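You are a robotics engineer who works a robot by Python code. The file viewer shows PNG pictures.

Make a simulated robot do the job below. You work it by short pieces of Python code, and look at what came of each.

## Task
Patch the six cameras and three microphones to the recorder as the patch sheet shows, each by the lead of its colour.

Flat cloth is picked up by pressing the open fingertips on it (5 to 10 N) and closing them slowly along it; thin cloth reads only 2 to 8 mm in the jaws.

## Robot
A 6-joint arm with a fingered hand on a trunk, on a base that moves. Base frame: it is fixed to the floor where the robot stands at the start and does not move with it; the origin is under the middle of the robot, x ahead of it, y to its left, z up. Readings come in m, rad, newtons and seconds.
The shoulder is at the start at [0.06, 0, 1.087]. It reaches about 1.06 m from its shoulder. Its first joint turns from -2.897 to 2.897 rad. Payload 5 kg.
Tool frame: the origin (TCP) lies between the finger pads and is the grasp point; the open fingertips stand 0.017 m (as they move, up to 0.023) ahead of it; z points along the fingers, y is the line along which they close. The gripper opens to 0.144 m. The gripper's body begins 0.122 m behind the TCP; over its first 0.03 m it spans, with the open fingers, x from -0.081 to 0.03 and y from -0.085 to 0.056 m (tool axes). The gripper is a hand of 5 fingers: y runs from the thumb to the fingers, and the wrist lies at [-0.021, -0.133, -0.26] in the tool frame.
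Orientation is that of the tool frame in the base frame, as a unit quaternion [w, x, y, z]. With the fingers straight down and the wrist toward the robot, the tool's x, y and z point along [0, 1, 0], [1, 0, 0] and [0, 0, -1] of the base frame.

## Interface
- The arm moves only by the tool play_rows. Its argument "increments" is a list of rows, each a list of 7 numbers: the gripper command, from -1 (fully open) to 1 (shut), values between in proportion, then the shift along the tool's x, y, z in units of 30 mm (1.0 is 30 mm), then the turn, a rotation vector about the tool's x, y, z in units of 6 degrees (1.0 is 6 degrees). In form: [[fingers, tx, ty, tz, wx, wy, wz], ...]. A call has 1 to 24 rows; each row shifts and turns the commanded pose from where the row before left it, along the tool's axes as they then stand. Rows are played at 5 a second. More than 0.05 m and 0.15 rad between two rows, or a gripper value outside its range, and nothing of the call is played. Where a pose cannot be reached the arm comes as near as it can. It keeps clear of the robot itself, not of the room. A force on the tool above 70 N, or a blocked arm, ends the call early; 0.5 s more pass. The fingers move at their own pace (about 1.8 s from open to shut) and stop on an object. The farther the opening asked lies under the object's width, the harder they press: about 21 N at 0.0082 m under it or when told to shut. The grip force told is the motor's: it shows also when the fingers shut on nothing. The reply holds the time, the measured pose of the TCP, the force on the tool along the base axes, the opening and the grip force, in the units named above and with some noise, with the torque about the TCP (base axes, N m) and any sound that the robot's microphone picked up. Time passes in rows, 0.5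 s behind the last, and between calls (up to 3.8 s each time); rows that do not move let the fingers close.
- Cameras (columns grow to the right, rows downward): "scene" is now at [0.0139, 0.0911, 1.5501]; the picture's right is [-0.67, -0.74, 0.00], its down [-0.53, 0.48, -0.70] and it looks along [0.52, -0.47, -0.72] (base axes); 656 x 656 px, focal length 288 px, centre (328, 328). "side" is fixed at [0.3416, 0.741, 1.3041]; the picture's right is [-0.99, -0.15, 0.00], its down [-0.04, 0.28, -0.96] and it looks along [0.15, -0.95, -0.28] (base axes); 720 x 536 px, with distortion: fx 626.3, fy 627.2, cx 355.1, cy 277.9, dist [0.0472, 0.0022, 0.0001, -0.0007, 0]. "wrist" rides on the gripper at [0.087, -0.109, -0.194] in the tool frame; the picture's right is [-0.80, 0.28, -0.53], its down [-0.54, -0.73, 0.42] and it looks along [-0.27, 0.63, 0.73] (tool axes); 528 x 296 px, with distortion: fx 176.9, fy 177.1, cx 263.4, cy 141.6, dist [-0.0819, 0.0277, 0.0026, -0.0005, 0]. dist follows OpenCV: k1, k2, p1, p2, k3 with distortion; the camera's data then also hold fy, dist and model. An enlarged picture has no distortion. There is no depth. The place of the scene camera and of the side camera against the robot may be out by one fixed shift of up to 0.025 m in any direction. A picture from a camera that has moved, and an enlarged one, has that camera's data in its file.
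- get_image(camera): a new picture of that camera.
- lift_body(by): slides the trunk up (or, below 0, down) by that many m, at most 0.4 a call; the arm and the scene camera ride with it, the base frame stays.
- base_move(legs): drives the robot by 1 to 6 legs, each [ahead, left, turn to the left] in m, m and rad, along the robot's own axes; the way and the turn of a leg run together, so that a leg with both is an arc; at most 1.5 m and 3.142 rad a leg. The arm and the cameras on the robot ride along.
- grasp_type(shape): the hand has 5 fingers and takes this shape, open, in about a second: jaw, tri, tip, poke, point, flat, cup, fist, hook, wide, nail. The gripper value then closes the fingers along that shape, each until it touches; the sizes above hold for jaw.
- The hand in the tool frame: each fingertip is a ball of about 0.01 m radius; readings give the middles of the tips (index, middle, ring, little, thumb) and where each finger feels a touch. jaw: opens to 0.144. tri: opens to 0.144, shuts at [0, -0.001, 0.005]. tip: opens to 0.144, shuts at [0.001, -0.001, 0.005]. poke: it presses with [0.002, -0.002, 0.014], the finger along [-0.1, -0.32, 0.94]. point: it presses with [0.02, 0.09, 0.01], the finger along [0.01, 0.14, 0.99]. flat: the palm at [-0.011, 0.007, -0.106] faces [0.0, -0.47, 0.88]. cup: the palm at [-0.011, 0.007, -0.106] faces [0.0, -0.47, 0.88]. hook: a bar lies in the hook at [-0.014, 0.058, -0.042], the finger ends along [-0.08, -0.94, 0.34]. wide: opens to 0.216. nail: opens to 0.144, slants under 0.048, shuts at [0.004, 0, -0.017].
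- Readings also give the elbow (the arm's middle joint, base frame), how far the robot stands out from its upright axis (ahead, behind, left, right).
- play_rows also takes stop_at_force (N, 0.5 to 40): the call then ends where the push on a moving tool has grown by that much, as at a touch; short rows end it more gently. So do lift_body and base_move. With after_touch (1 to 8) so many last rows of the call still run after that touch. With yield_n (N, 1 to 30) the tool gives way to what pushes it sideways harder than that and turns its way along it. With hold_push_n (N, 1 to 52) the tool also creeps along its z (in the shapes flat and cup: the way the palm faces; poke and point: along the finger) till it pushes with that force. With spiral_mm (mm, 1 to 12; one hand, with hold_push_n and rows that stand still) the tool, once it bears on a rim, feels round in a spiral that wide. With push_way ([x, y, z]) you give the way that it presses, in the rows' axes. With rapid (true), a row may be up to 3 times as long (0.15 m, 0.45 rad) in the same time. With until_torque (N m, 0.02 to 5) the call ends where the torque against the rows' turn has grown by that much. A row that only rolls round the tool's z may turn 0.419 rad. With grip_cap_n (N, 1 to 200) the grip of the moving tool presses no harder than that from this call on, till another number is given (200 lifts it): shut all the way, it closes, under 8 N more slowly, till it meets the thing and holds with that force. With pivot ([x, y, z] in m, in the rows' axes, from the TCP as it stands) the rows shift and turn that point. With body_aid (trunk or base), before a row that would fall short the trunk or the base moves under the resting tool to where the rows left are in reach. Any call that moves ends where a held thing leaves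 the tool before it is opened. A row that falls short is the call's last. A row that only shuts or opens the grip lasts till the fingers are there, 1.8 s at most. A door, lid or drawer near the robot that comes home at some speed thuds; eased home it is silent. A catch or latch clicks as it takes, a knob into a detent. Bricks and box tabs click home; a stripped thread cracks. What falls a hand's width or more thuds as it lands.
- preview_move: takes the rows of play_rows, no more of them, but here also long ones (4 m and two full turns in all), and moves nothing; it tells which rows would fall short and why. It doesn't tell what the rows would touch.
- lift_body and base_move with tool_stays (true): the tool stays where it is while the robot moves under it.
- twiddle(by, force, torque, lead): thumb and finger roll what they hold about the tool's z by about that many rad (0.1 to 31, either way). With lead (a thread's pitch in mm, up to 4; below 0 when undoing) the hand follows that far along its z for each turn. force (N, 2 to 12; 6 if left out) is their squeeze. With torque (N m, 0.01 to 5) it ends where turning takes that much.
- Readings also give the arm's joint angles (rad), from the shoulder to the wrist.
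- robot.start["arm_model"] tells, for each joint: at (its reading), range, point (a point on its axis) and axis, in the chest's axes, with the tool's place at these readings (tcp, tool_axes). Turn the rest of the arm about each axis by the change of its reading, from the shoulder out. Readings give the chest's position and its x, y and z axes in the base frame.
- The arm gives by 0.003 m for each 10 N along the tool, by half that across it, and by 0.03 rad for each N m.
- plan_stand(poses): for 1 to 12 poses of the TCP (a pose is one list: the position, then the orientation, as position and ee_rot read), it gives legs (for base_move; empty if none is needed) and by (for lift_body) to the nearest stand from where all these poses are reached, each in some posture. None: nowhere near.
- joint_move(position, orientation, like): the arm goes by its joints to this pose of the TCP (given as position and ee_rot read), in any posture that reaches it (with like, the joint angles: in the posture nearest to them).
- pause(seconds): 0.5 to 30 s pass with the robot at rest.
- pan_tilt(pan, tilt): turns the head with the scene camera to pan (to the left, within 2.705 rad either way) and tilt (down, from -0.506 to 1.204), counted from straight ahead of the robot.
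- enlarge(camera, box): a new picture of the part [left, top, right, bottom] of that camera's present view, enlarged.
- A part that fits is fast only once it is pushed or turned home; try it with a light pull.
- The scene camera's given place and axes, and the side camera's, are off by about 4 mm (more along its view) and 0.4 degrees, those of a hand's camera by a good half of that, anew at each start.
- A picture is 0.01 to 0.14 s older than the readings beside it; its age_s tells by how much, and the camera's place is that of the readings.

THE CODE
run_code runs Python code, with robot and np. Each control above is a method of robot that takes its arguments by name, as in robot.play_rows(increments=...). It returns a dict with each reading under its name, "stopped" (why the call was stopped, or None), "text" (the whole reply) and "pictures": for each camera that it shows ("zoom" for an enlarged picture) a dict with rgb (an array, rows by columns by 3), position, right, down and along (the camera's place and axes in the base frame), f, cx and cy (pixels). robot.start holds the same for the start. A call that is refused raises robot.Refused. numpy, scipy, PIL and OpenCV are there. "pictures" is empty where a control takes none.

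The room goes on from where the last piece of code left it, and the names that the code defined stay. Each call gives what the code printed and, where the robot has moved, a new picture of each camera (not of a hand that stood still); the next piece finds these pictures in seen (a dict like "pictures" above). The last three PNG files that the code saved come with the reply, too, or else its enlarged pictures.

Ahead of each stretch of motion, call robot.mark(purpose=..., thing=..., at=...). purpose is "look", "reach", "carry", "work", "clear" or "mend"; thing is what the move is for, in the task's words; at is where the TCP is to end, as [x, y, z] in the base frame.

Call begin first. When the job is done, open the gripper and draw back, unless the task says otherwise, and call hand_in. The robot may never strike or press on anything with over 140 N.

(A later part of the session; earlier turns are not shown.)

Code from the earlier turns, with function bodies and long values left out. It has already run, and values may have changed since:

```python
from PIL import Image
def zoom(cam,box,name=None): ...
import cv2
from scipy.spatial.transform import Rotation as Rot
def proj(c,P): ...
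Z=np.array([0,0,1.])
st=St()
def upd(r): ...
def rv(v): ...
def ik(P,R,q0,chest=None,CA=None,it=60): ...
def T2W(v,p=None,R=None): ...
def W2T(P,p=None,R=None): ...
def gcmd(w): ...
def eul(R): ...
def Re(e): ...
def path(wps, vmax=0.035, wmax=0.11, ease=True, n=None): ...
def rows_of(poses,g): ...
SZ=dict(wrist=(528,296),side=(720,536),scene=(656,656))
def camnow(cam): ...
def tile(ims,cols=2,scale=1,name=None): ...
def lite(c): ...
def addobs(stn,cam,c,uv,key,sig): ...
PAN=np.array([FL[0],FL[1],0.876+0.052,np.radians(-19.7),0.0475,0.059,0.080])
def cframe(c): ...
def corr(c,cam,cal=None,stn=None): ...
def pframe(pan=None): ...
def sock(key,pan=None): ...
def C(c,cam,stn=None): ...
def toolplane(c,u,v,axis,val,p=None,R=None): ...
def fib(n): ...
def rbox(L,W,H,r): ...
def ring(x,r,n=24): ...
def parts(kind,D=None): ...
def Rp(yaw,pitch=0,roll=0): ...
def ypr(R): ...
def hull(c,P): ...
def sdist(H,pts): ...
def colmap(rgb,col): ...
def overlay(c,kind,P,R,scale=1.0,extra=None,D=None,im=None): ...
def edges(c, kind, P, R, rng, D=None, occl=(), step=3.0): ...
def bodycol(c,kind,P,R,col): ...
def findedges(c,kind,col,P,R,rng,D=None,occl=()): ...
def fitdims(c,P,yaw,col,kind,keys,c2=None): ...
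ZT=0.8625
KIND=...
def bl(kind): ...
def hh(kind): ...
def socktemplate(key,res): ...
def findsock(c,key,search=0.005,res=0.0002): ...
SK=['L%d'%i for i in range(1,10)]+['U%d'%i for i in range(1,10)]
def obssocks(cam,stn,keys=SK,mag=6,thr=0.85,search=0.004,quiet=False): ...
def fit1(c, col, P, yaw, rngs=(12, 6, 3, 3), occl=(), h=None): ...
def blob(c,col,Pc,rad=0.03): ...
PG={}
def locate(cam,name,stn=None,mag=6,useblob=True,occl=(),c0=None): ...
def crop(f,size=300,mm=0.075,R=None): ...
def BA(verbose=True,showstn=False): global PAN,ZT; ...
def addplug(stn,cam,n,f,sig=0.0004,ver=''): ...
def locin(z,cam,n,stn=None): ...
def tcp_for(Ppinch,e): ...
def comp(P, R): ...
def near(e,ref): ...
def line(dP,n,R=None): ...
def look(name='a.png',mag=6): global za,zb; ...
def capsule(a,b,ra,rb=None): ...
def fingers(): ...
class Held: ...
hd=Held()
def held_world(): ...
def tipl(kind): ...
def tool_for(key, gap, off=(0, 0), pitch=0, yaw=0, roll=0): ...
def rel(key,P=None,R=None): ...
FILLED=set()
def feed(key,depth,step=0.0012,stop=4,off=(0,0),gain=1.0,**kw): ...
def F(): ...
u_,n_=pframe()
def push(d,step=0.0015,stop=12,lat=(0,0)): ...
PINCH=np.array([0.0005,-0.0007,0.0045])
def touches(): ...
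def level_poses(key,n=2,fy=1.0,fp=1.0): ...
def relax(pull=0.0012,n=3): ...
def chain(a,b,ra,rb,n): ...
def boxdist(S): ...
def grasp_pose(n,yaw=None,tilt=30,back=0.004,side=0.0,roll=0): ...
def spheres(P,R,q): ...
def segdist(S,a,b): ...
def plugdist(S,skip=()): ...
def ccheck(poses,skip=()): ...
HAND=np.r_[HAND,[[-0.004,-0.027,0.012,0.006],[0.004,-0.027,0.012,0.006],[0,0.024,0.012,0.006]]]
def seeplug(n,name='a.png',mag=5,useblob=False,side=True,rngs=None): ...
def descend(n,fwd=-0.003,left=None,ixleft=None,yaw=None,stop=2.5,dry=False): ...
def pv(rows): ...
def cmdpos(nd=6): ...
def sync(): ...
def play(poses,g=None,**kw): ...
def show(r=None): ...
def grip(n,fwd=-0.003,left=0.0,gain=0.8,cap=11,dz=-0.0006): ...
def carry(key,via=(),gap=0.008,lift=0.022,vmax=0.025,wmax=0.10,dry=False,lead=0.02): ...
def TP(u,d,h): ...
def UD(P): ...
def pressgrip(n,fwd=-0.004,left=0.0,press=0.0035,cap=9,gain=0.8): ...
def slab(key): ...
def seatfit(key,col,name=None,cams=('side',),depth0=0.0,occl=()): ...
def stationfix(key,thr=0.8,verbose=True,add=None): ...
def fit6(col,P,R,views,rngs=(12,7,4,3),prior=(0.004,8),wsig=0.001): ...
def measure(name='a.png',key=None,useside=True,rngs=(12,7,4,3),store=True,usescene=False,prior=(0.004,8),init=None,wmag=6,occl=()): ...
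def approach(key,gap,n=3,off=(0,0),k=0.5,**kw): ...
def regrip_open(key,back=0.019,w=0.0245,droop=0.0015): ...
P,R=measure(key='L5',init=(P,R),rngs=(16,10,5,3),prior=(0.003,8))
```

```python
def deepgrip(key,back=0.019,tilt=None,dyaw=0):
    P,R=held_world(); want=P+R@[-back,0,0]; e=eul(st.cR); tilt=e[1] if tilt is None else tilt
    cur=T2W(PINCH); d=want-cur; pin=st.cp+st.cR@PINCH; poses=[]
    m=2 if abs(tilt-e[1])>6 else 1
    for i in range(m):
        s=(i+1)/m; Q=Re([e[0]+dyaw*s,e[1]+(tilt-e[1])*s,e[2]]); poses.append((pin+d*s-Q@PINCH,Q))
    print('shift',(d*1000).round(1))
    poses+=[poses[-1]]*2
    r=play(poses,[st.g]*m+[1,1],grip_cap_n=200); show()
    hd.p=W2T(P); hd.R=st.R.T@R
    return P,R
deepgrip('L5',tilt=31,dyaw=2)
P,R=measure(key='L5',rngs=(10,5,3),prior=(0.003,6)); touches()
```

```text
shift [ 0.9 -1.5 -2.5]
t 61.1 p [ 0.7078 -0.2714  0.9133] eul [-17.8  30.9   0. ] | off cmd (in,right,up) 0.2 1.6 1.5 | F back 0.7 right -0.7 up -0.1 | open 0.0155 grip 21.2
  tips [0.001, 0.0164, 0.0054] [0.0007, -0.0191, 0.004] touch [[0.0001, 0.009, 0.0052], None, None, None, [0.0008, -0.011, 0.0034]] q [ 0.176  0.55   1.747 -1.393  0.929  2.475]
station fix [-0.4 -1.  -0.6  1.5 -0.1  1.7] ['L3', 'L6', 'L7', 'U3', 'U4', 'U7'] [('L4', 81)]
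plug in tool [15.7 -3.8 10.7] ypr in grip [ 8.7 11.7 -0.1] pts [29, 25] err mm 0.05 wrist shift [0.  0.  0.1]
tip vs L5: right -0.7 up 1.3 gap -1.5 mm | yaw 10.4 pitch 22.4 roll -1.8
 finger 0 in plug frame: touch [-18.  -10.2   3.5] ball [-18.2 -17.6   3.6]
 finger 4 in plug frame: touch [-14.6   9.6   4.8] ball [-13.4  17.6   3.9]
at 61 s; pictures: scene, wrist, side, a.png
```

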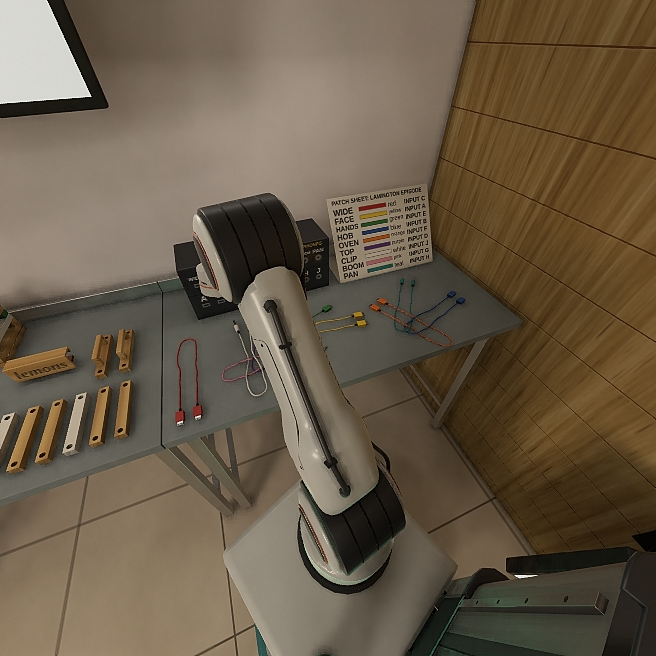

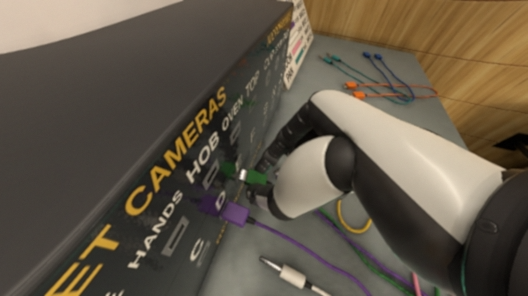

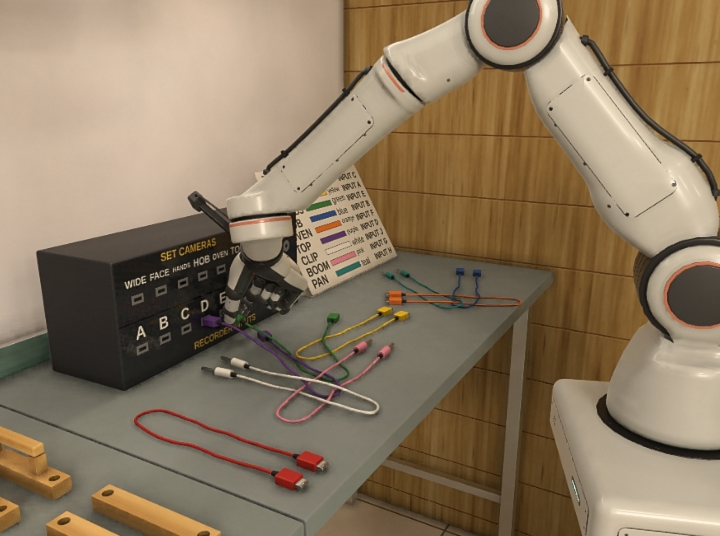

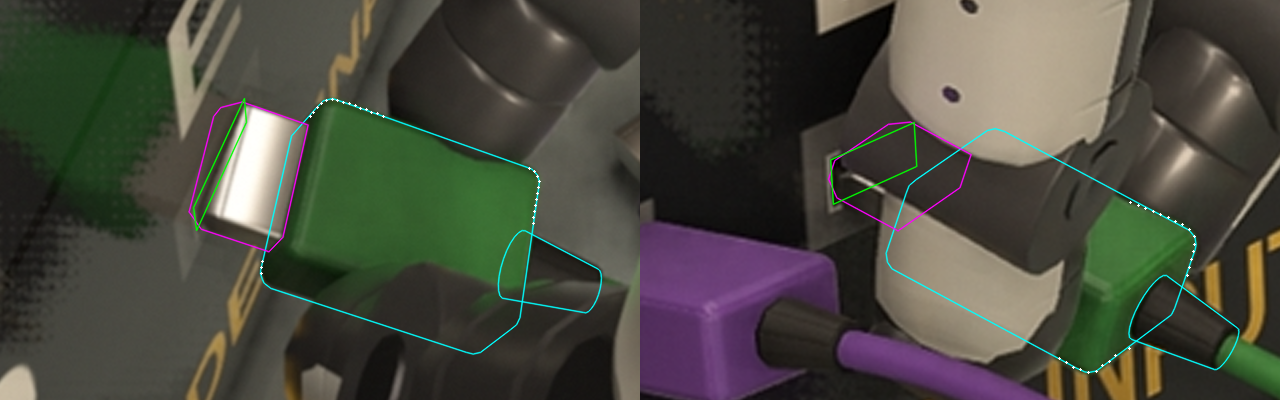

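```python
for pitch,yaw in ((0,0),(4,3),(6,4),(8,5)):
    for gap in (-0.003,-0.007,-0.010):
        Pt,Rt=tool_for('L5',gap,pitch=pitch,yaw=yaw); q,er=ik(Pt,Rt,st.q); S=spheres(Pt,Rt,q); d=boxdist(S); dp=plugdist(S)
        print(pitch,yaw,gap,eul(Rt).round(1),'box',round(d.min()*1000),int(d.argmin()),'plugs',round(dp.min()*1000),int(dp.argmin()))
```

```text
0 0 -0.003 [-27.3   8.5  -1.7] box 6 6 plugs 2 1
0 0 -0.007 [-27.3   8.5  -1.7] box 2 6 plugs 2 1
0 0 -0.01 [-27.3   8.5  -1.7] box -1 6 plugs 2 1
4 3 -0.003 [-24.4  12.4  -1.1] box 10 43 plugs 2 1
4 3 -0.007 [-24.4  12.4  -1.1] box 6 43 plugs 2 1
4 3 -0.01 [-24.4  12.4  -1.1] box 3 43 plugs 2 1
6 4 -0.003 [-23.4  14.4  -0.8] box 10 43 plugs 2 1
6 4 -0.007 [-23.4  14.4  -0.8] box 6 43 plugs 2 1
6 4 -0.01 [-23.4  14.4  -0.8] box 3 43 plugs 2 1
8 5 -0.003 [-22.5  16.4  -0.5] box 10 43 plugs 1 1
8 5 -0.007 [-22.5  16.4  -0.5] box 6 43 plugs 1 1
8 5 -0.01 [-22.5  16.4  -0.5] box 3 43 plugs 1 1
at 61 s; pictures: none, as the robot has not moved
```

```python
robot.mark(purpose='work',thing='push green plug home in input E',at=list(tool_for('L5',-0.010,pitch=4,yaw=3)[0]))
def about_tip(key,gap,pitch,yaw,m,off=(0,0),k=0.5):
    Pt,Rt=tool_for(key,gap,off,pitch=pitch,yaw=yaw); Pc_=Pt+k*(st.cp-st.p); Rc=st.cR@st.R.T@Rt
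    tl=hd.p+hd.R@[tipl(KIND[hd.col]),0,0]; a=st.cp+st.cR@tl; b=Pc_+Rc@tl; w=Rot.from_matrix(Rc@st.cR.T).as_rotvec(); out=[]
    for s in np.arange(1,m+1)/m:
        Q=rv(w*s)@st.cR; out.append((a+(b-a)*s-Q@tl,Q))
    return out
poses=about_tip('L5',-0.003,4,3,5); ccheck(poses)
r=play(poses,stop_at_force=8); show(); rel('L5')
P,R=measure(key='L5',rngs=(10,5,3),prior=(0.003,6)); touches()
```

```text
rows 5, box 10 mm (row 4, ball 43), plugs -1 mm (row 1, ball 1), table 35, joint step 0.15, ik err 0.0000, q [ 0.17  0.73  0.    1.32 -1.16  1.41  1.83]
t 62.5 p [ 0.7099 -0.2692  0.9223] eul [-24.8  12.4  -0.9] | off cmd (in,right,up) -0.2 0.8 1.9 | F back 2.0 right -2.5 up 1.5 | open 0.0154 grip 20.9
  tips [0.001, 0.0164, 0.0054] [-0.0015, -0.0192, 0.0046] touch [[-0.0004, 0.0089, 0.0048], None, None, None, [0.0003, -0.0113, 0.0042]] q [ 0.175  0.726  1.328 -1.161  1.415  1.827]
tip vs L5: right 0.1 up 1.2 gap -2.7 mm | yaw 2.6 pitch 4.0 roll 0.2
station fix [0. 0. 0. 0. 0. 0.] [] [('L4', 0)]
plug in tool [14.4 -3.6 10.9] ypr in grip [11.2 12.3 -1.8] pts [0, 38] err mm 0.04 wrist shift [0. 0. 0.]
tip vs L5: right -0.2 up 0.8 gap -1.4 mm | yaw 5.1 pitch 4.7 roll -1.3
 finger 0 in plug frame: touch [-17.5  -9.3   4.2] ball [-17.5 -16.9   3.9]
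 finger 4 in plug frame: touch [-13.1  10.5   4.7] ball [-13.3  18.5   4. ]
at 63 s; pictures: scene, wrist, side, a.png
```

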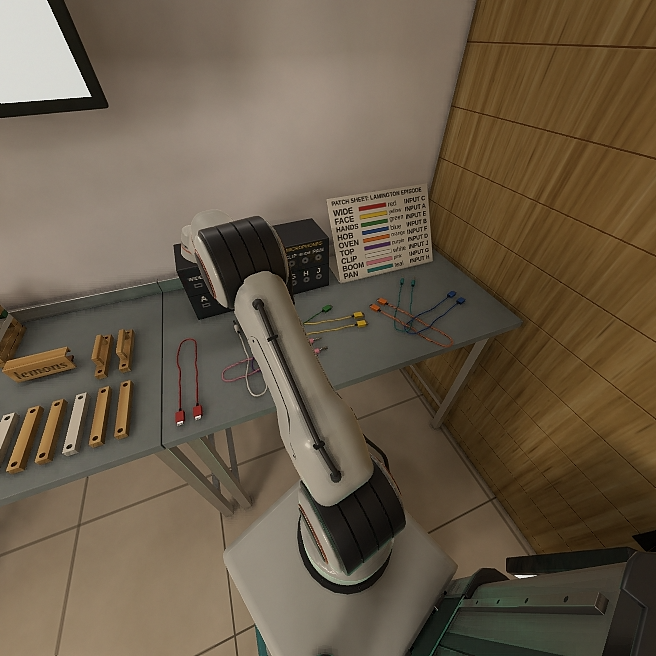

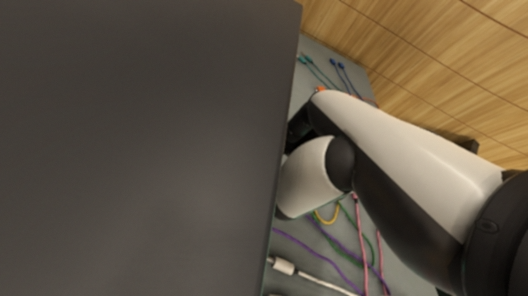

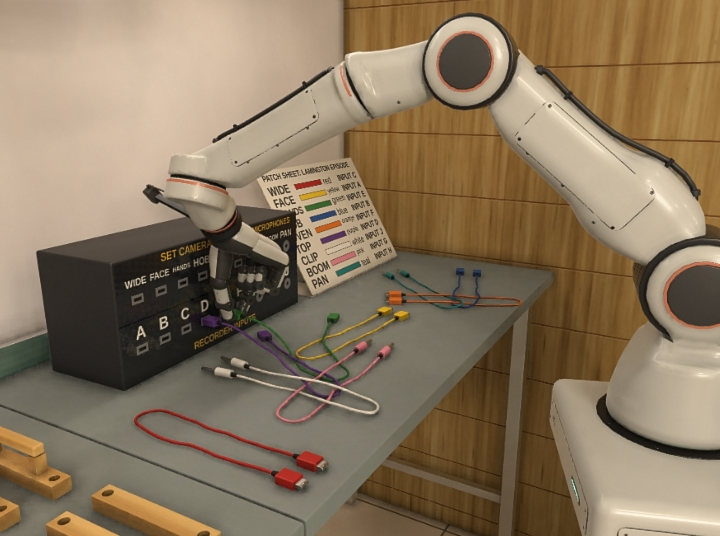

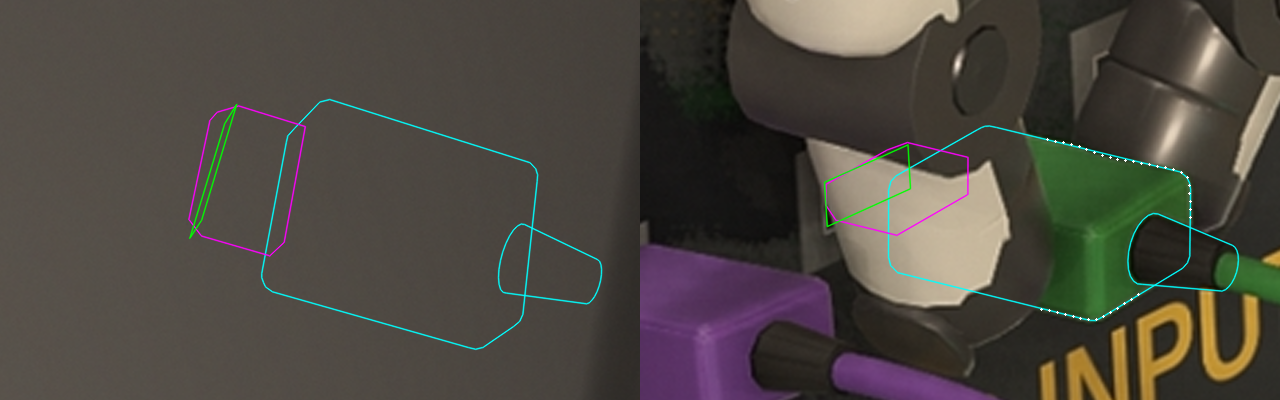

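```python
p_=st.cp.copy(); poses=[(p_-u_*0.0015+Z*0.001+n_*0.001,st.cR)]
poses+=[(poses[0][0]+(n_*0.002-u_*0.0004+Z*0.0001)*(i+1),st.cR) for i in range(5)]
r=play(poses,stop_at_force=18); show(); rel('L5')
P,R=measure(key='L5',rngs=(20,10,5,3),prior=(0.003,6)); touches()
```

```text
t 64.1 p [ 0.7153 -0.2682  0.9206] eul [-25.   12.1  -1.1] | off cmd (in,right,up) -6.5 1.6 -1.3 | F back 13.6 right 1.5 up 1.5 | open 0.0156 grip 21.6
  tips [0.0005, 0.0166, 0.0058] [-0.0023, -0.0182, 0.003] touch [[0.0003, 0.0112, 0.0059], None, None, None, [-0.0009, -0.0108, 0.0035]] q [ 0.171  0.752  1.283 -1.161  1.443  1.805]
tip vs L5: right -2.8 up -1.1 gap -6.1 mm | yaw 4.8 pitch 4.4 roll -1.4
station fix [0. 0. 0. 0. 0. 0.] [] [('L4', 0)]
plug in tool [14.4 -2.   9. ] ypr in grip [11.  12.  -0.1] pts [0, 38] err mm 0.03 wrist shift [0. 0. 0.]
tip vs L5: right -1.3 up 0.8 gap -5.5 mm | yaw 4.7 pitch 4.1 roll 0.4
 finger 0 in plug frame: touch [-16.6 -10.2   1.5] ball [-17.4 -15.5   1.9]
 finger 4 in plug frame: touch [-13.9  11.8   2.9] ball [-14.   19.3   2.9]
at 64 s; pictures: scene, wrist, side, a.png
```

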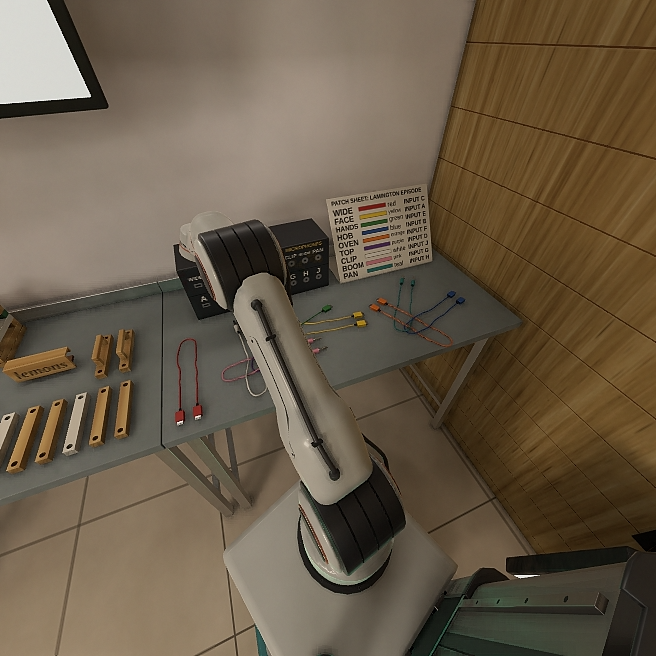

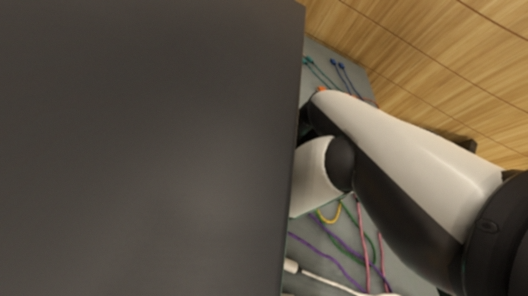

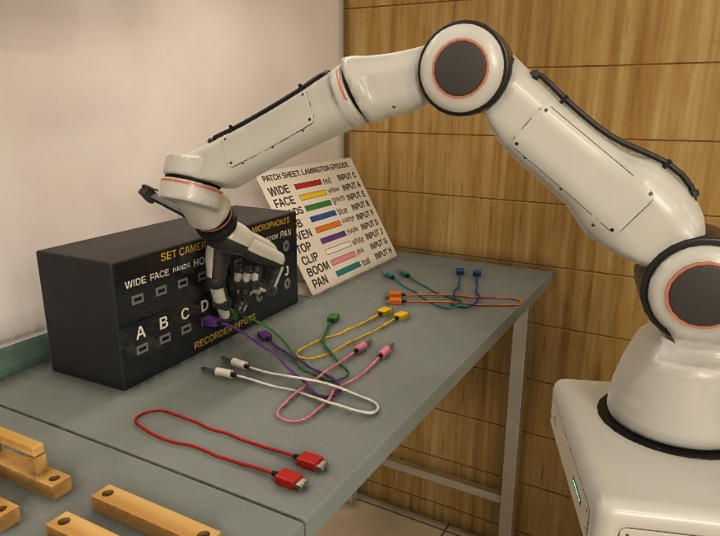

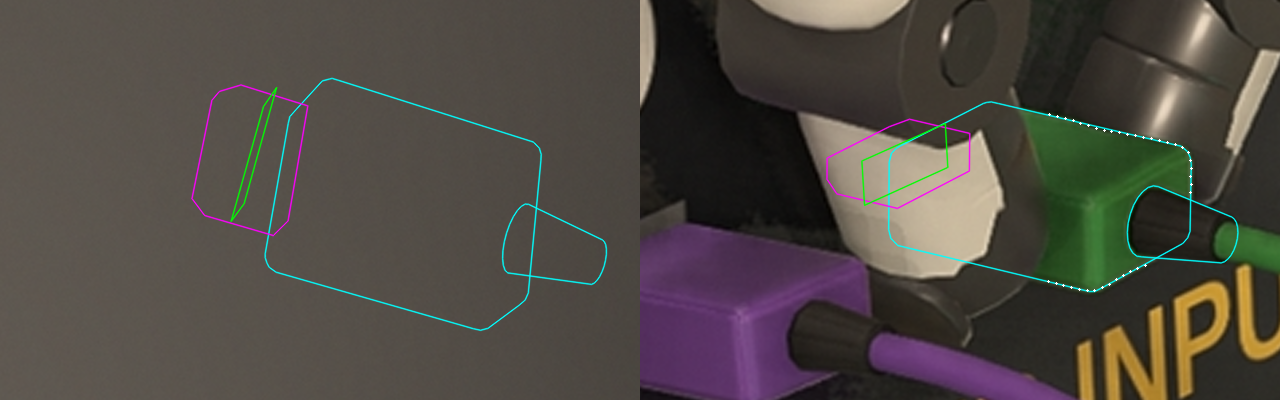

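```python
r=play(line(n_*0.0055-u_*0.0018+Z*0.0018,4),stop_at_force=10); show(); rel('L5')
P,R=measure(key='L5',rngs=(20,10,5,3),prior=(0.003,6)); touches()
```

```text
HEARD snap
t 65.1 p [ 0.7195 -0.2676  0.9241] eul [-25.   12.2  -1.3] | off cmd (in,right,up) -8.2 1.4 0.4 | F back 17.3 right 1.2 up 1.1 | open 0.0148 grip 20.9
  tips [0.0006, 0.018, 0.0053] [-0.0009, -0.0174, 0.0024] touch [[0.0002, 0.0115, 0.0052], None, None, None, [-0.0001, -0.0085, 0.0039]] q [ 0.168  0.768  1.255 -1.168  1.463  1.789]
tip vs L5: right -3.1 up 4.3 gap -9.3 mm | yaw 4.7 pitch 4.1 roll 0.1
station fix [0. 0. 0. 0. 0. 0.] [] [('L4', 0)]
plug in tool [13.6 -1.5 11.6] ypr in grip [7.5 8.5 1.3] pts [0, 39] err mm 0.03 wrist shift [0. 0. 0.]
tip vs L5: right -2.0 up 1.0 gap -9.1 mm | yaw 1.2 pitch 0.6 roll 1.1
 finger 0 in plug frame: touch [-16.  -10.8   4.1] ball [-16.4 -17.3   4.3]
 finger 4 in plug frame: touch [-13.9   9.1   4.4] ball [-13.9  18.1   5.4]
at 65 s; pictures: scene, wrist, side, a.png
```

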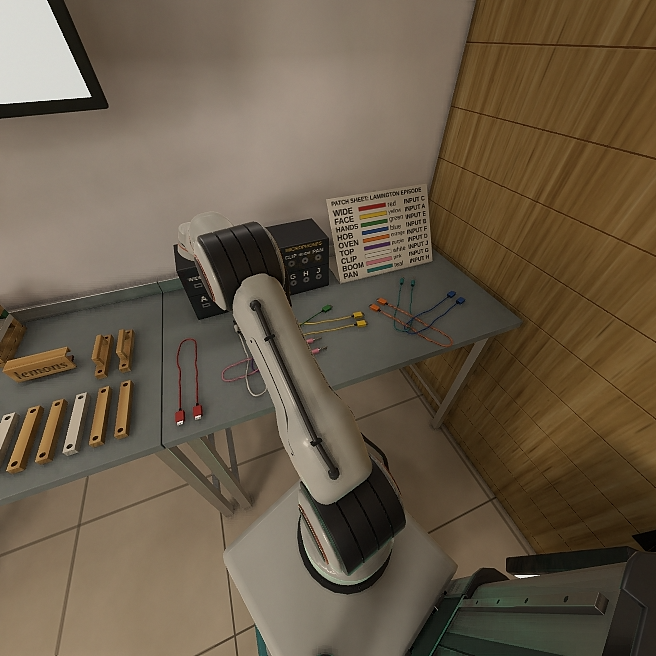

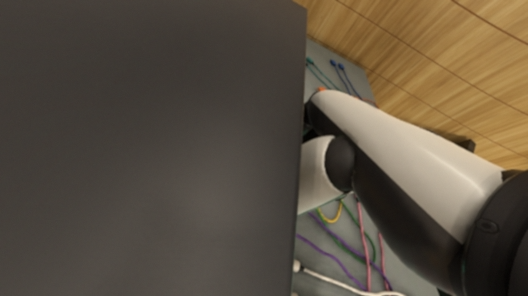

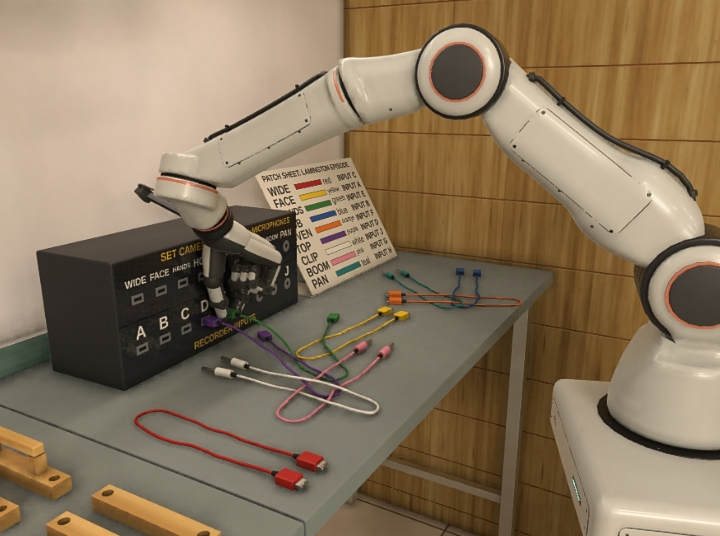

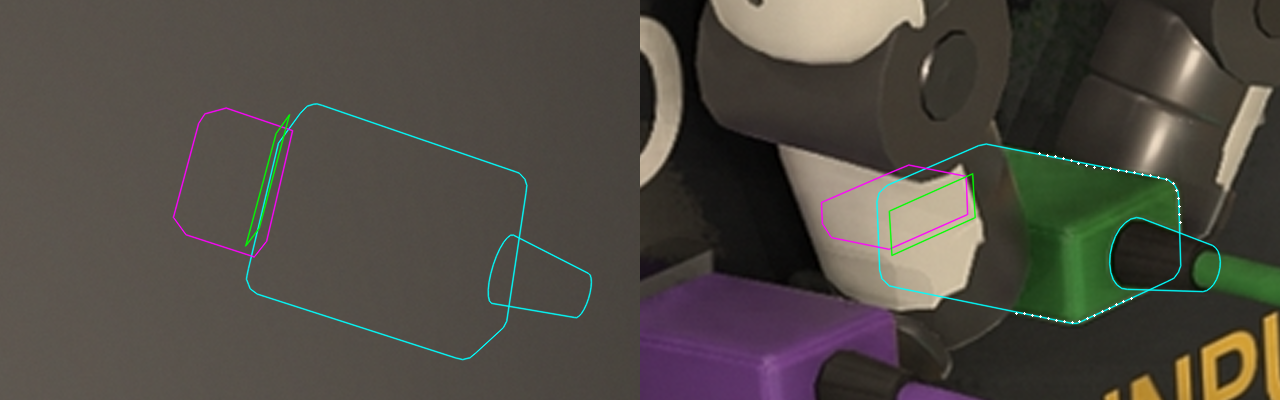

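```python
def pulltest(key,target=2.0):
    u,n=pframe(); f=np.array(st.r.get('mean force',st.r['ft_force'])); fb=-f@n; dp=st.p-st.cp
    robot.mark(purpose='work',thing='light pull on the plug in '+NAMES[key],at=list(st.p))
    d=-n*(fb+target)/1750+u*(dp@u)*0.8+Z*(dp[2]*0.5-0.0005)
    poses=line(d,3); poses+=[poses[-1]]*2; r=play(poses); show(); return r
NAMES=dict(zip(SK,['input '+c for c in 'ABCDEFGHJ']+'WIDE FACE HANDS HOB OVEN TOP CLIP BOOM PAN'.split()))
pulltest('L5')
P,R=measure(key='L5',rngs=(20,10,5,3),prior=(0.003,6))
```

```text
t 66.2 p [ 0.7181 -0.2682  0.9244] eul [-24.4  12.6  -1.2] | off cmd (in,right,up) 1.7 1.3 1.0 | F back -2.3 right -0.1 up -2.2 | open 0.0143 grip 21.2
  tips [0.0003, 0.0167, 0.0063] [0.0018, -0.0179, 0.004] touch [[0.0005, 0.0107, 0.0051], None, None, None, [0.0016, -0.0095, 0.0044]] q [ 0.168  0.74   1.3   -1.166  1.431  1.815]
station fix [0. 0. 0. 0. 0. 0.] [] [('L4', 0)]
plug in tool [14.7 -2.  12.2] ypr in grip [5.  8.5 1.6] pts [0, 40] err mm 0.03 wrist shift [0. 0. 0.]
tip vs L5: right -1.3 up 1.1 gap -9.3 mm | yaw -0.7 pitch 1.0 roll 1.1
at 66 s; pictures: scene, wrist, side, a.png
```

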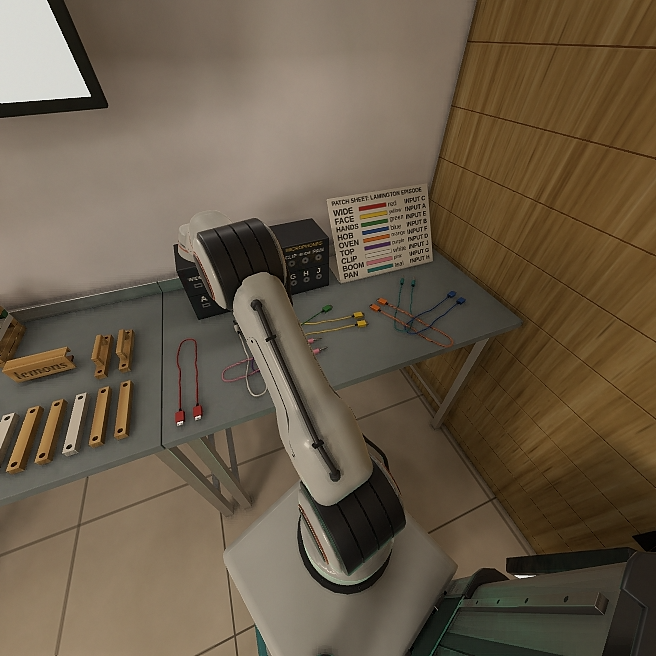

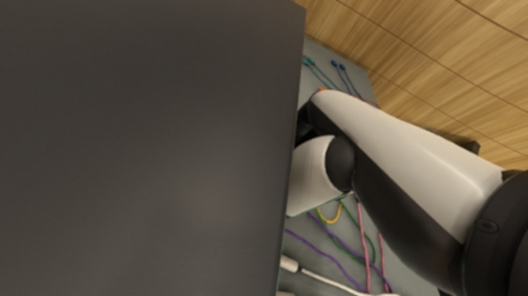

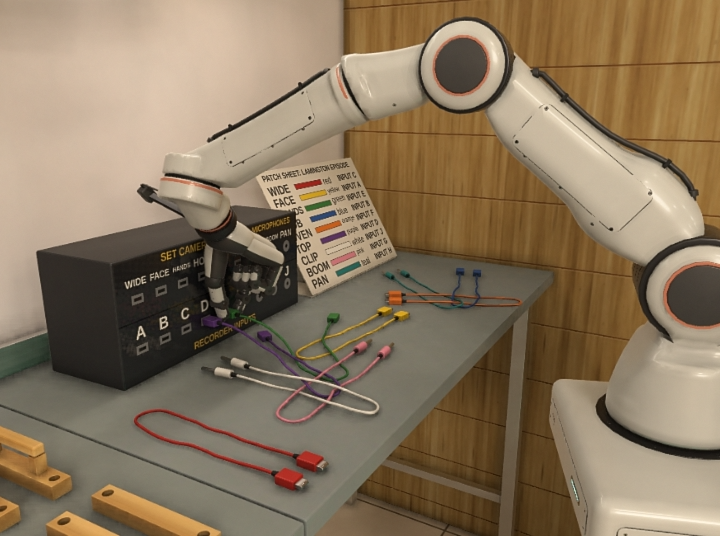

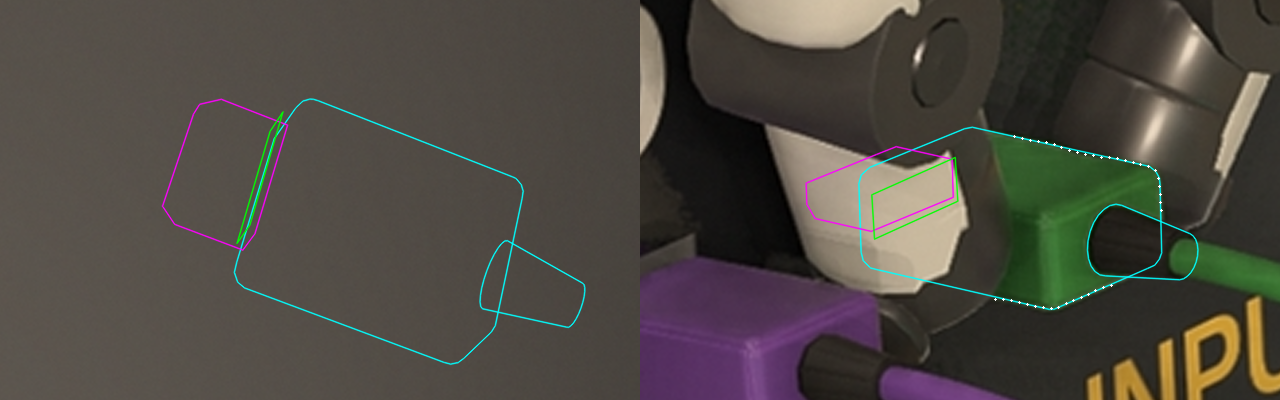

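```python
FILLED.add('L5')
def topmap(name='a.png',cam='side',u0=-0.15,u1=0.95,d0=-0.02,d1=0.48,res=0.0008,h=0.004,grid=True):
    c0=C(camnow(cam),cam); us=np.arange(u0,u1,res); ds=np.arange(d0,d1,res); UU,DD=np.meshgrid(us,ds); uu,nn=pframe()
    P=np.r_[PAN[:2],ZT+h]+(UU-0.04)[...,None]*uu-DD[...,None]*nn; out=np.zeros(P.shape,np.uint8); uv0=proj(c0,P); W,H=SZ[cam]
    tw,th_=(W//4,H//4)
    for x in range(0,W,tw-16):
        for y in range(0,H,th_-16):
            m=(uv0[...,0]>=x+8*(x>0))&(uv0[...,0]<min(x+tw-8,W))&(uv0[...,1]>=y+8*(y>0))&(uv0[...,1]<min(y+th_-8,H))&((P-c0['position'])@c0['along']>0.02)
            if not m.any(): continue
            x0,y0=min(x,W-tw),min(y,H-th_); c=C(zoom(cam,[x0,y0,x0+tw,y0+th_]),cam); uv=proj(c,P).astype(np.float32)
            out[m]=cv2.remap(c['rgb'],uv[...,0],uv[...,1],cv2.INTER_LINEAR)[m]
    if grid:
        for x in np.arange(np.ceil(u0*10)/10,u1,0.1):
            X=int((x-u0)/res); cv2.putText(out,'%.1f'%x,(X+2,12),0,0.45,(255,255,0),1)
            for y in np.arange(0,d1,0.1): cv2.drawMarker(out,(X,int((y-d0)/res)),(255,255,255),0,9,1)
        for y in np.arange(0,d1,0.1): cv2.putText(out,'%.1f'%y,(2,int((y-d0)/res)+4),0,0.45,(255,255,0),1)
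    Image.fromarray(out).save(name)
topmap('a.png'); 
seeplug_=None
f=locate('side','purple2'); PG['purple2']=[f['Pc'],f['yaw']]; print(UD(f['Pc']),f['yaw'])
f=locate('side','green2'); PG['green2']=[f['Pc'],f['yaw']]; print(UD(f['Pc']),f['yaw'])
zoom('side',[190,280,430,440],'b.png')
for tilt in (20,25,30,35):
  for dy in (0,10):
    P,e=grasp_pose('purple2',PG['purple2'][1]+dy,tilt); q,er=ik(P,Re(e),st.q); S=spheres(P,Re(e),q); d=boxdist(S); print(tilt,dy,round(d.min()*1000),int(d.argmin()),round(plugdist(S).min()*1000),plugdist(S).argmin())
```

```text
[0.2841 0.0493 0.006 ] -49.10430169430015
[0.4155 0.1219 0.006 ] -91.35510444395999
20 0 17 39 -4 3
20 10 22 41 2 3
25 0 22 41 -2 3
25 10 26 41 4 3
30 0 24 41 0 3
30 10 31 43 7 3
35 0 27 43 2 3
35 10 31 43 9 2
at 66 s; pictures: a.png, b.png
```

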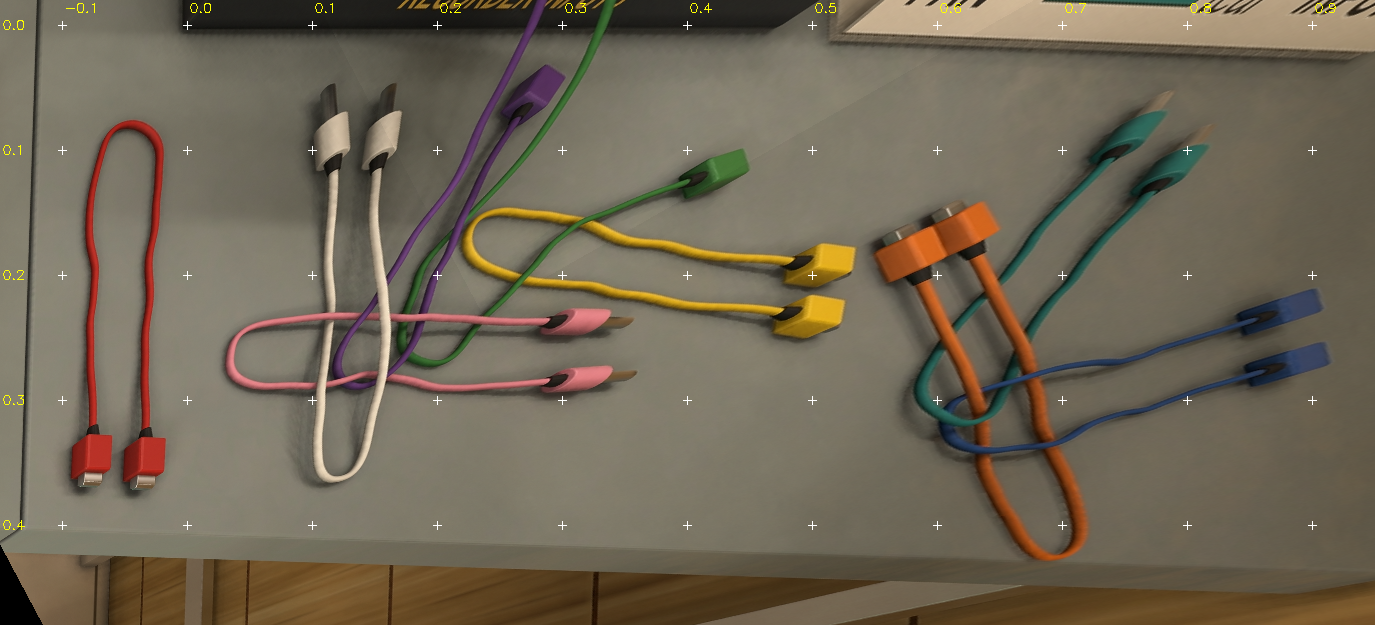

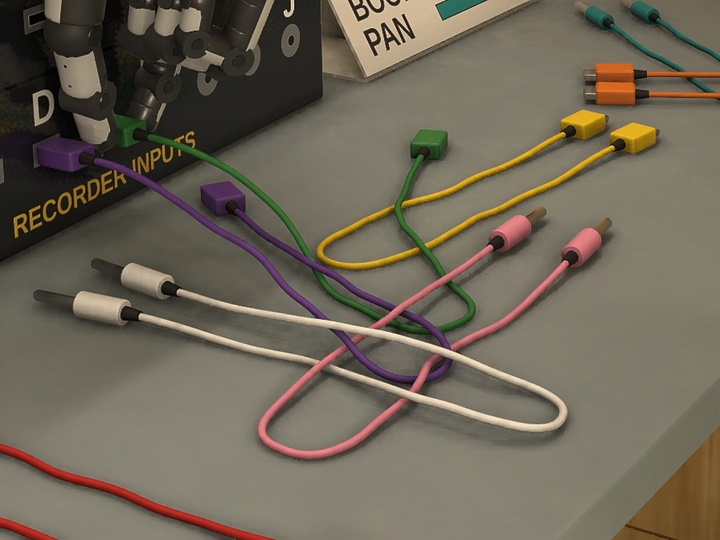

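```python
HAND_TIP=HAND.copy(); PINCH_TIP=PINCH.copy()
HAND_NAIL=np.array(chain([0.003,-0.021,-0.0175],[0.002,-0.052,-0.026],0.010,0.0115,4)+chain([0.001,-0.053,-0.042],[0.0,-0.053,-0.073],0.013,0.016,3)+chain([0.005,-0.048,-0.09],[0.008,-0.038,-0.125],0.02,0.022,3)
 +chain([0.002,0.020,-0.016],[0.002,0.041,-0.026],0.009,0.010,3)+chain([0.003,0.052,-0.04],[0.004,0.062,-0.055],0.011,0.014,2)+chain([0.006,0.056,-0.072],[0.01,0.042,-0.105],0.013,0.016,3))
HAND_NAIL=np.r_[HAND_NAIL,HAND_TIP[17:42]]
PINCH_NAIL=np.array([0.003,-0.0005,-0.017])
def setshape(s):
    global HAND,PINCH
    st.shape=s; HAND,PINCH=(HAND_NAIL,PINCH_NAIL) if s=='nail' else (HAND_TIP,PINCH_TIP)
def grasp_pose(n,yaw=None,tilt=26,back=0.004,side=0.0,roll=0,h=None):
    Pc,y0=PG[n]; yaw=y0 if yaw is None else yaw; e=[yaw,tilt,roll]; R=Re(e); th=np.radians(tilt)
    pin=Pc+Rp(y0)@[-back,side,0]
    pin[2]=ZT+(h if h is not None else (0.0135*np.cos(th)+0.008*np.sin(th)-0.001 if st.shape=='tip' else 0.010*np.cos(th)+0.008*np.sin(th)))
    return pin-R@PINCH,e
setshape('nail')
for n,yaws in (('green2',(-91,-85,-78,-70)),('purple2',(-49,-40,-32,-25))):
    for yaw in yaws:
        out=[]
        for tilt in (20,26,30):
            P,e=grasp_pose(n,yaw,tilt); q,er=ik(P,Re(e),[0.4,0.9,0,1.1,-1.2,1.8,2.3]); S=spheres(P,Re(e),q); d=boxdist(S); dp=plugdist(S)
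            out.append((tilt,round(d.min()*1000),int(d.argmin()),round(dp.min()*1000),int(dp.argmin()),round(((S[18:27,2]-S[18:27,3]).min()-ZT)*1000)))
        print(n,yaw,out)
setshape('tip')
```

```text
green2 -91 [(20, 0, 42, 96, 32, 18), (26, -7, 59, 86, 33, 10), (30, -7, 59, 78, 33, 4)]
green2 -85 [(20, 1, 42, 99, 32, 18), (26, 6, 42, 90, 33, 10), (30, 10, 42, 84, 33, 4)]
green2 -78 [(20, 3, 42, 104, 33, 18), (26, 11, 42, 96, 33, 10), (30, 17, 42, 91, 33, 4)]
green2 -70 [(20, 8, 42, 111, 32, 18), (26, 19, 42, 105, 33, 10), (30, 27, 42, 102, 33, 4)]
purple2 -49 [(20, -6, 40, -11, 5, 18), (26, 0, 42, -7, 5, 10), (30, 2, 42, -5, 5, 4)]
purple2 -40 [(20, -1, 42, -5, 5, 18), (26, 4, 42, -1, 5, 10), (30, 14, 42, 2, 5, 4)]
purple2 -32 [(20, 1, 42, 2, 5, 18), (26, 16, 42, 6, 5, 10), (30, 28, 42, 9, 5, 4)]
purple2 -25 [(20, 9, 42, 8, 5, 18), (26, 28, 42, 12, 5, 10), (30, 41, 0, 15, 5, 4)]
at 66 s; pictures: none, as the robot has not moved
```

```python
def release(key,w=0.0235):
    robot.mark(purpose='clear',thing='plug in '+NAMES[key],at=list(st.p+Z*0.026-pframe()[1]*0.008))
    r=play([(st.cp,st.cR)],gcmd(w)); FILLED.add(key); return r
release('L5'); show()
setshape('nail'); Pg,eg=grasp_pose('green2',-76,27,back=0.005); setshape('tip')
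robot.mark(purpose='reach',thing='green lead, second plug',at=list(Pg))
e0=eul(st.cR)
poses=path([(st.cp-n_*0.008+Z*0.026,[e0[0],15,0]),(TP(0.31,0.09,0.10),[-45,24,0]),(Pg+Z*0.055-n_*0.005,eg)],vmax=0.03,wmax=0.11); ccheck(poses)
r=play(poses); show()
upd(robot.grasp_type(shape='nail')); st.g=-1; setshape('nail'); show()
poses=path([(Pg+Z*0.045,eg)],n=1); poses+=[poses[-1]]
r=play(poses,gcmd(0.030)); show()
seatfit('L5','green','b.png'); seatfit('L4','purple')
def fingers():
    ti=np.array(st.r['fingertips'][0]);tt=np.array(st.r['fingertips'][4])
    if st.shape=='nail':
        thIP=tt+[-0.001,-0.031,-0.008]; ixD=ti+[0,0.021,-0.010]
        th=[capsule(tt,thIP,0.012,0.013),capsule(thIP,thIP,0.0175),capsule(thIP,[0,-0.053,-0.073],0.014,0.016),capsule([0.0,-0.052,-0.075],[0.008,-0.045,-0.12],0.019,0.024)]
    else:
        thIP=tt+[0,-0.013,-0.028]; ixD=ti+[0,0.014,-0.017]
        th=[capsule(tt,thIP,0.012,0.0165),capsule(thIP,[0.002,-0.04,-0.07],0.0165,0.015),capsule([0.002,-0.04,-0.075],[0.008,-0.045,-0.12],0.019,0.024)]
    ix=[capsule(ti,ixD,0.0102,0.012)]
    rest=[capsule([-0.013,-0.005,-0.066],[-0.014,0.012,-0.043],0.012),capsule([-0.014,0.012,-0.043],[-0.014,0.05,-0.045],0.013),capsule([-0.037,0,-0.057],[-0.037,0.04,-0.055],0.013),capsule([-0.057,-0.008,-0.068],[-0.066,0.022,-0.062],0.013)]
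    return [T2W(x) for x in th],[T2W(x) for x in ix],[T2W(x) for x in rest]
seeplug('green2')
```

```text
t 67.5 p [ 0.7163 -0.2658  0.924 ] eul [-24.5  12.6  -1. ] | off cmd (in,right,up) -0.7 -0.4 0.6 | F back -0.7 right -0.3 up -1.3 | open 0.0248 grip 0.1
  tips [-0.0001, 0.0227, 0.0055] [0.0016, -0.023, 0.0036] touch None q [ 0.168  0.738  1.299 -1.166  1.435  1.815]
rows 12, box 7 mm (row 0, ball 43), plugs 2 mm (row 0, ball 42), table 33, joint step 0.13, ik err 0.0001, q [ 0.39  0.75  0.    1.39 -1.24  1.71  2.42]
t 70.4 p [ 0.5551 -0.407   0.9096] eul [-76.3  27.2   0.2] | off cmd (in,right,up) -0.6 -0.0 -1.1 | F back 0.6 right -0.4 up -0.4 | open 0.0247 grip 0.1
  tips [-0.0001, 0.0227, 0.0055] [0.0001, -0.0229, 0.0034] touch None q [ 0.387  0.749  1.386 -1.232  1.7    2.426]
t 71.3 p [ 0.5553 -0.4079  0.9101] eul [-76.3  27.1   0.3] | off cmd (in,right,up) -0.2 0.7 -0.6 | F back -0.7 right 0.5 up 0.4 | open 0.1368 grip 0.0
  tips [0.0005, 0.0791, 0.0055] [0.0017, -0.0822, 0.0024] touch None q [ 0.389  0.747  1.388 -1.232  1.698  2.424]
t 72.2 p [ 0.5597 -0.4084  0.8998] eul [-76.2  27.1   0.1] | off cmd (in,right,up) -0.8 -0.2 -0.9 | F back 0.5 right -0.0 up -0.1 | open 0.1091 grip 0.1
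  tips [-0.0005, 0.058, 0.0058] [0.0009, -0.0659, 0.0063] touch None q [ 0.387  0.775  1.365 -1.232  1.696  2.428]
L5 green gap to panel 0.6 mm, right 0.0 up 0.1, yaw -2.6 pitch -0.5 roll 0.3 [88]
L4 purple gap to panel 1.1 mm, right 0.0 up 0.1, yaw -5.0 pitch -2.3 roll -0.0 [90]
green2 moved [0.3 0.1 0. ] yaw -92.1 pts 98 err 0.37
   index ball from plug middle (fwd,left,over table) [ 17.7 -55.3  34.6]
   thumb ball from plug middle (fwd,left,over table) [-14.8  64.2  35. ]
at 73 s; pictures: scene, wrist, side, b.png, a.png
```

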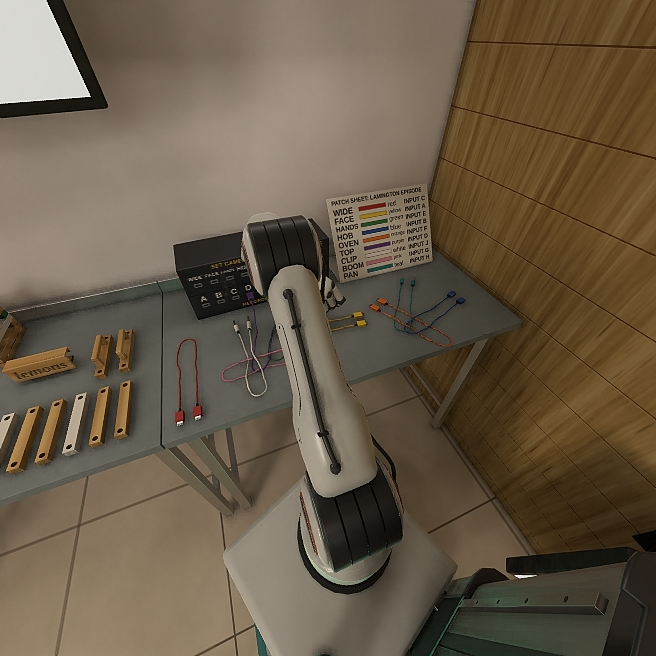

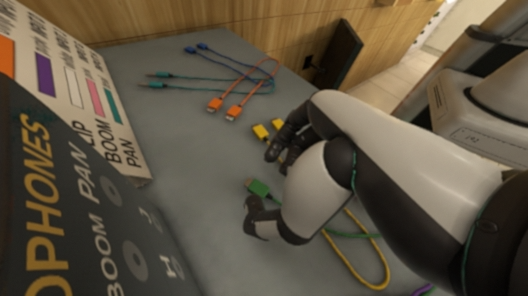

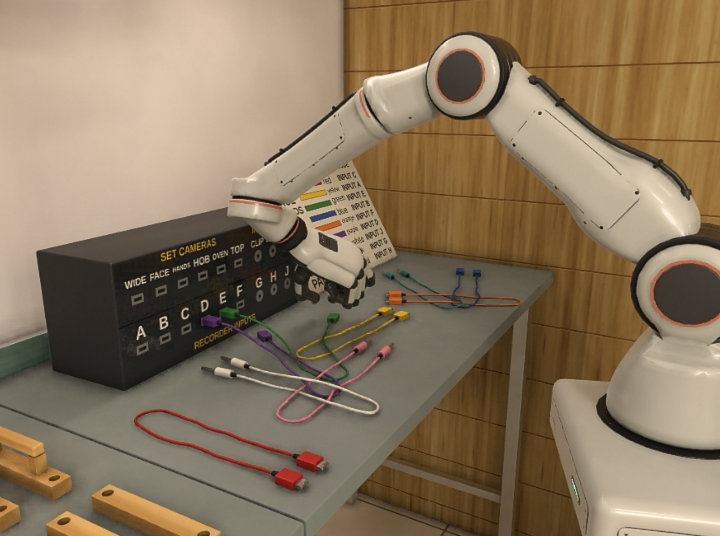

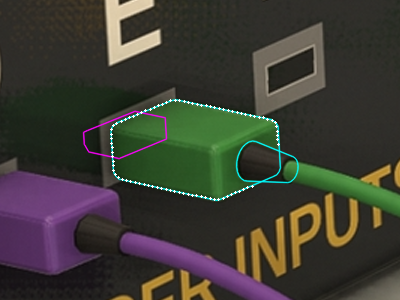

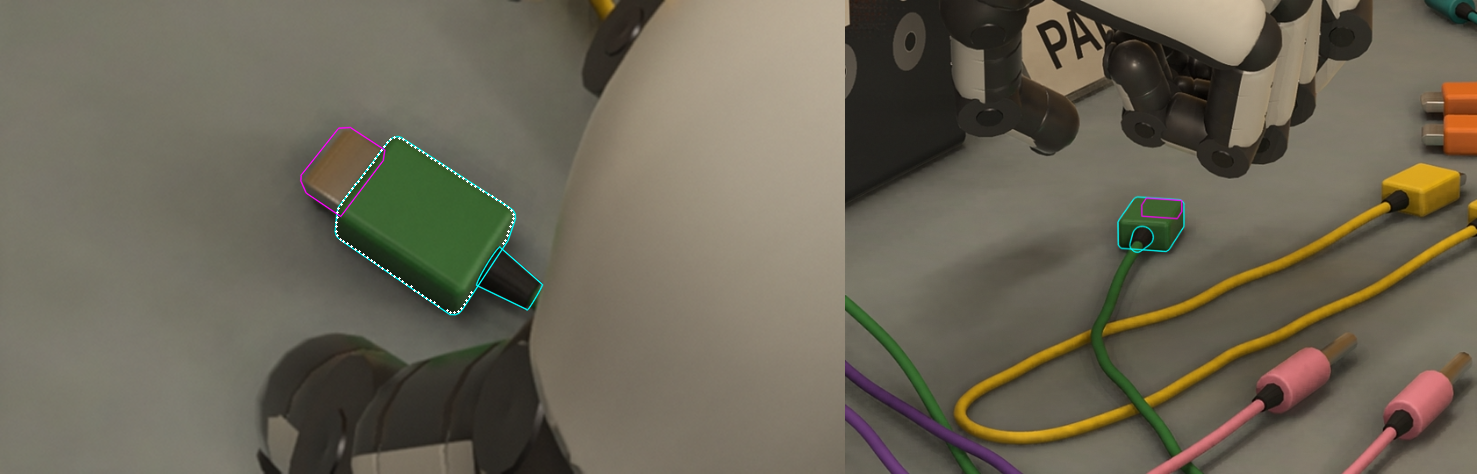

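```python
Pg,eg=grasp_pose('green2',-76,27,back=0.005)
poses=line(Pg+Z*0.005-st.cp,4)+[(Pg+Z*(0.005-0.0012*(i+1)),st.cR) for i in range(8)]
ccheck(poses[:8])
r=play(poses,stop_at_force=2.5); show(); print(st.r['fingertips'])
seeplug('green2')
```

```text
rows 8, box 15 mm (row 7, ball 42), plugs 97 mm (row 7, ball 33), table 2, joint step 0.02, ik err 0.0001, q [ 0.39  0.84  0.    1.37 -1.21  1.63  2.5 ]
STOPPED: stopped in row 12: the force on the tool changed by as much as was asked; the commanded pose now lies on the r
t 77.3 p [ 0.5604 -0.4092  0.8544] eul [-76.2  27.1   0.1] | off cmd (in,right,up) 0.5 0.0 -0.1 | F back -0.9 right -0.1 up 1.8 | open 0.0302 grip 0.2
  tips [0.0033, 0.0251, -0.0153] [0.0026, -0.0265, -0.019] touch [[-0.0032, 0.0183, -0.0066], None, None, None, None] q [ 0.387  0.846  1.365 -1.211  1.627  2.505]
[[0.0033, 0.0251, -0.0153], [-0.0119, -0.0047, -0.0661], [-0.035, -0.0096, -0.0789], [-0.0511, -0.0128, -0.0869], [0.0026, -0.0265, -0.019]]
green2 moved [-1.2  0.1  0. ] yaw -92.0 pts 87 err 0.12
   index ball from plug middle (fwd,left,over table) [  3.5 -23.5   9.8]
   thumb ball from plug middle (fwd,left,over table) [-12.8  25.6  12.9]
at 77 s; pictures: scene, wrist, side, a.png
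```

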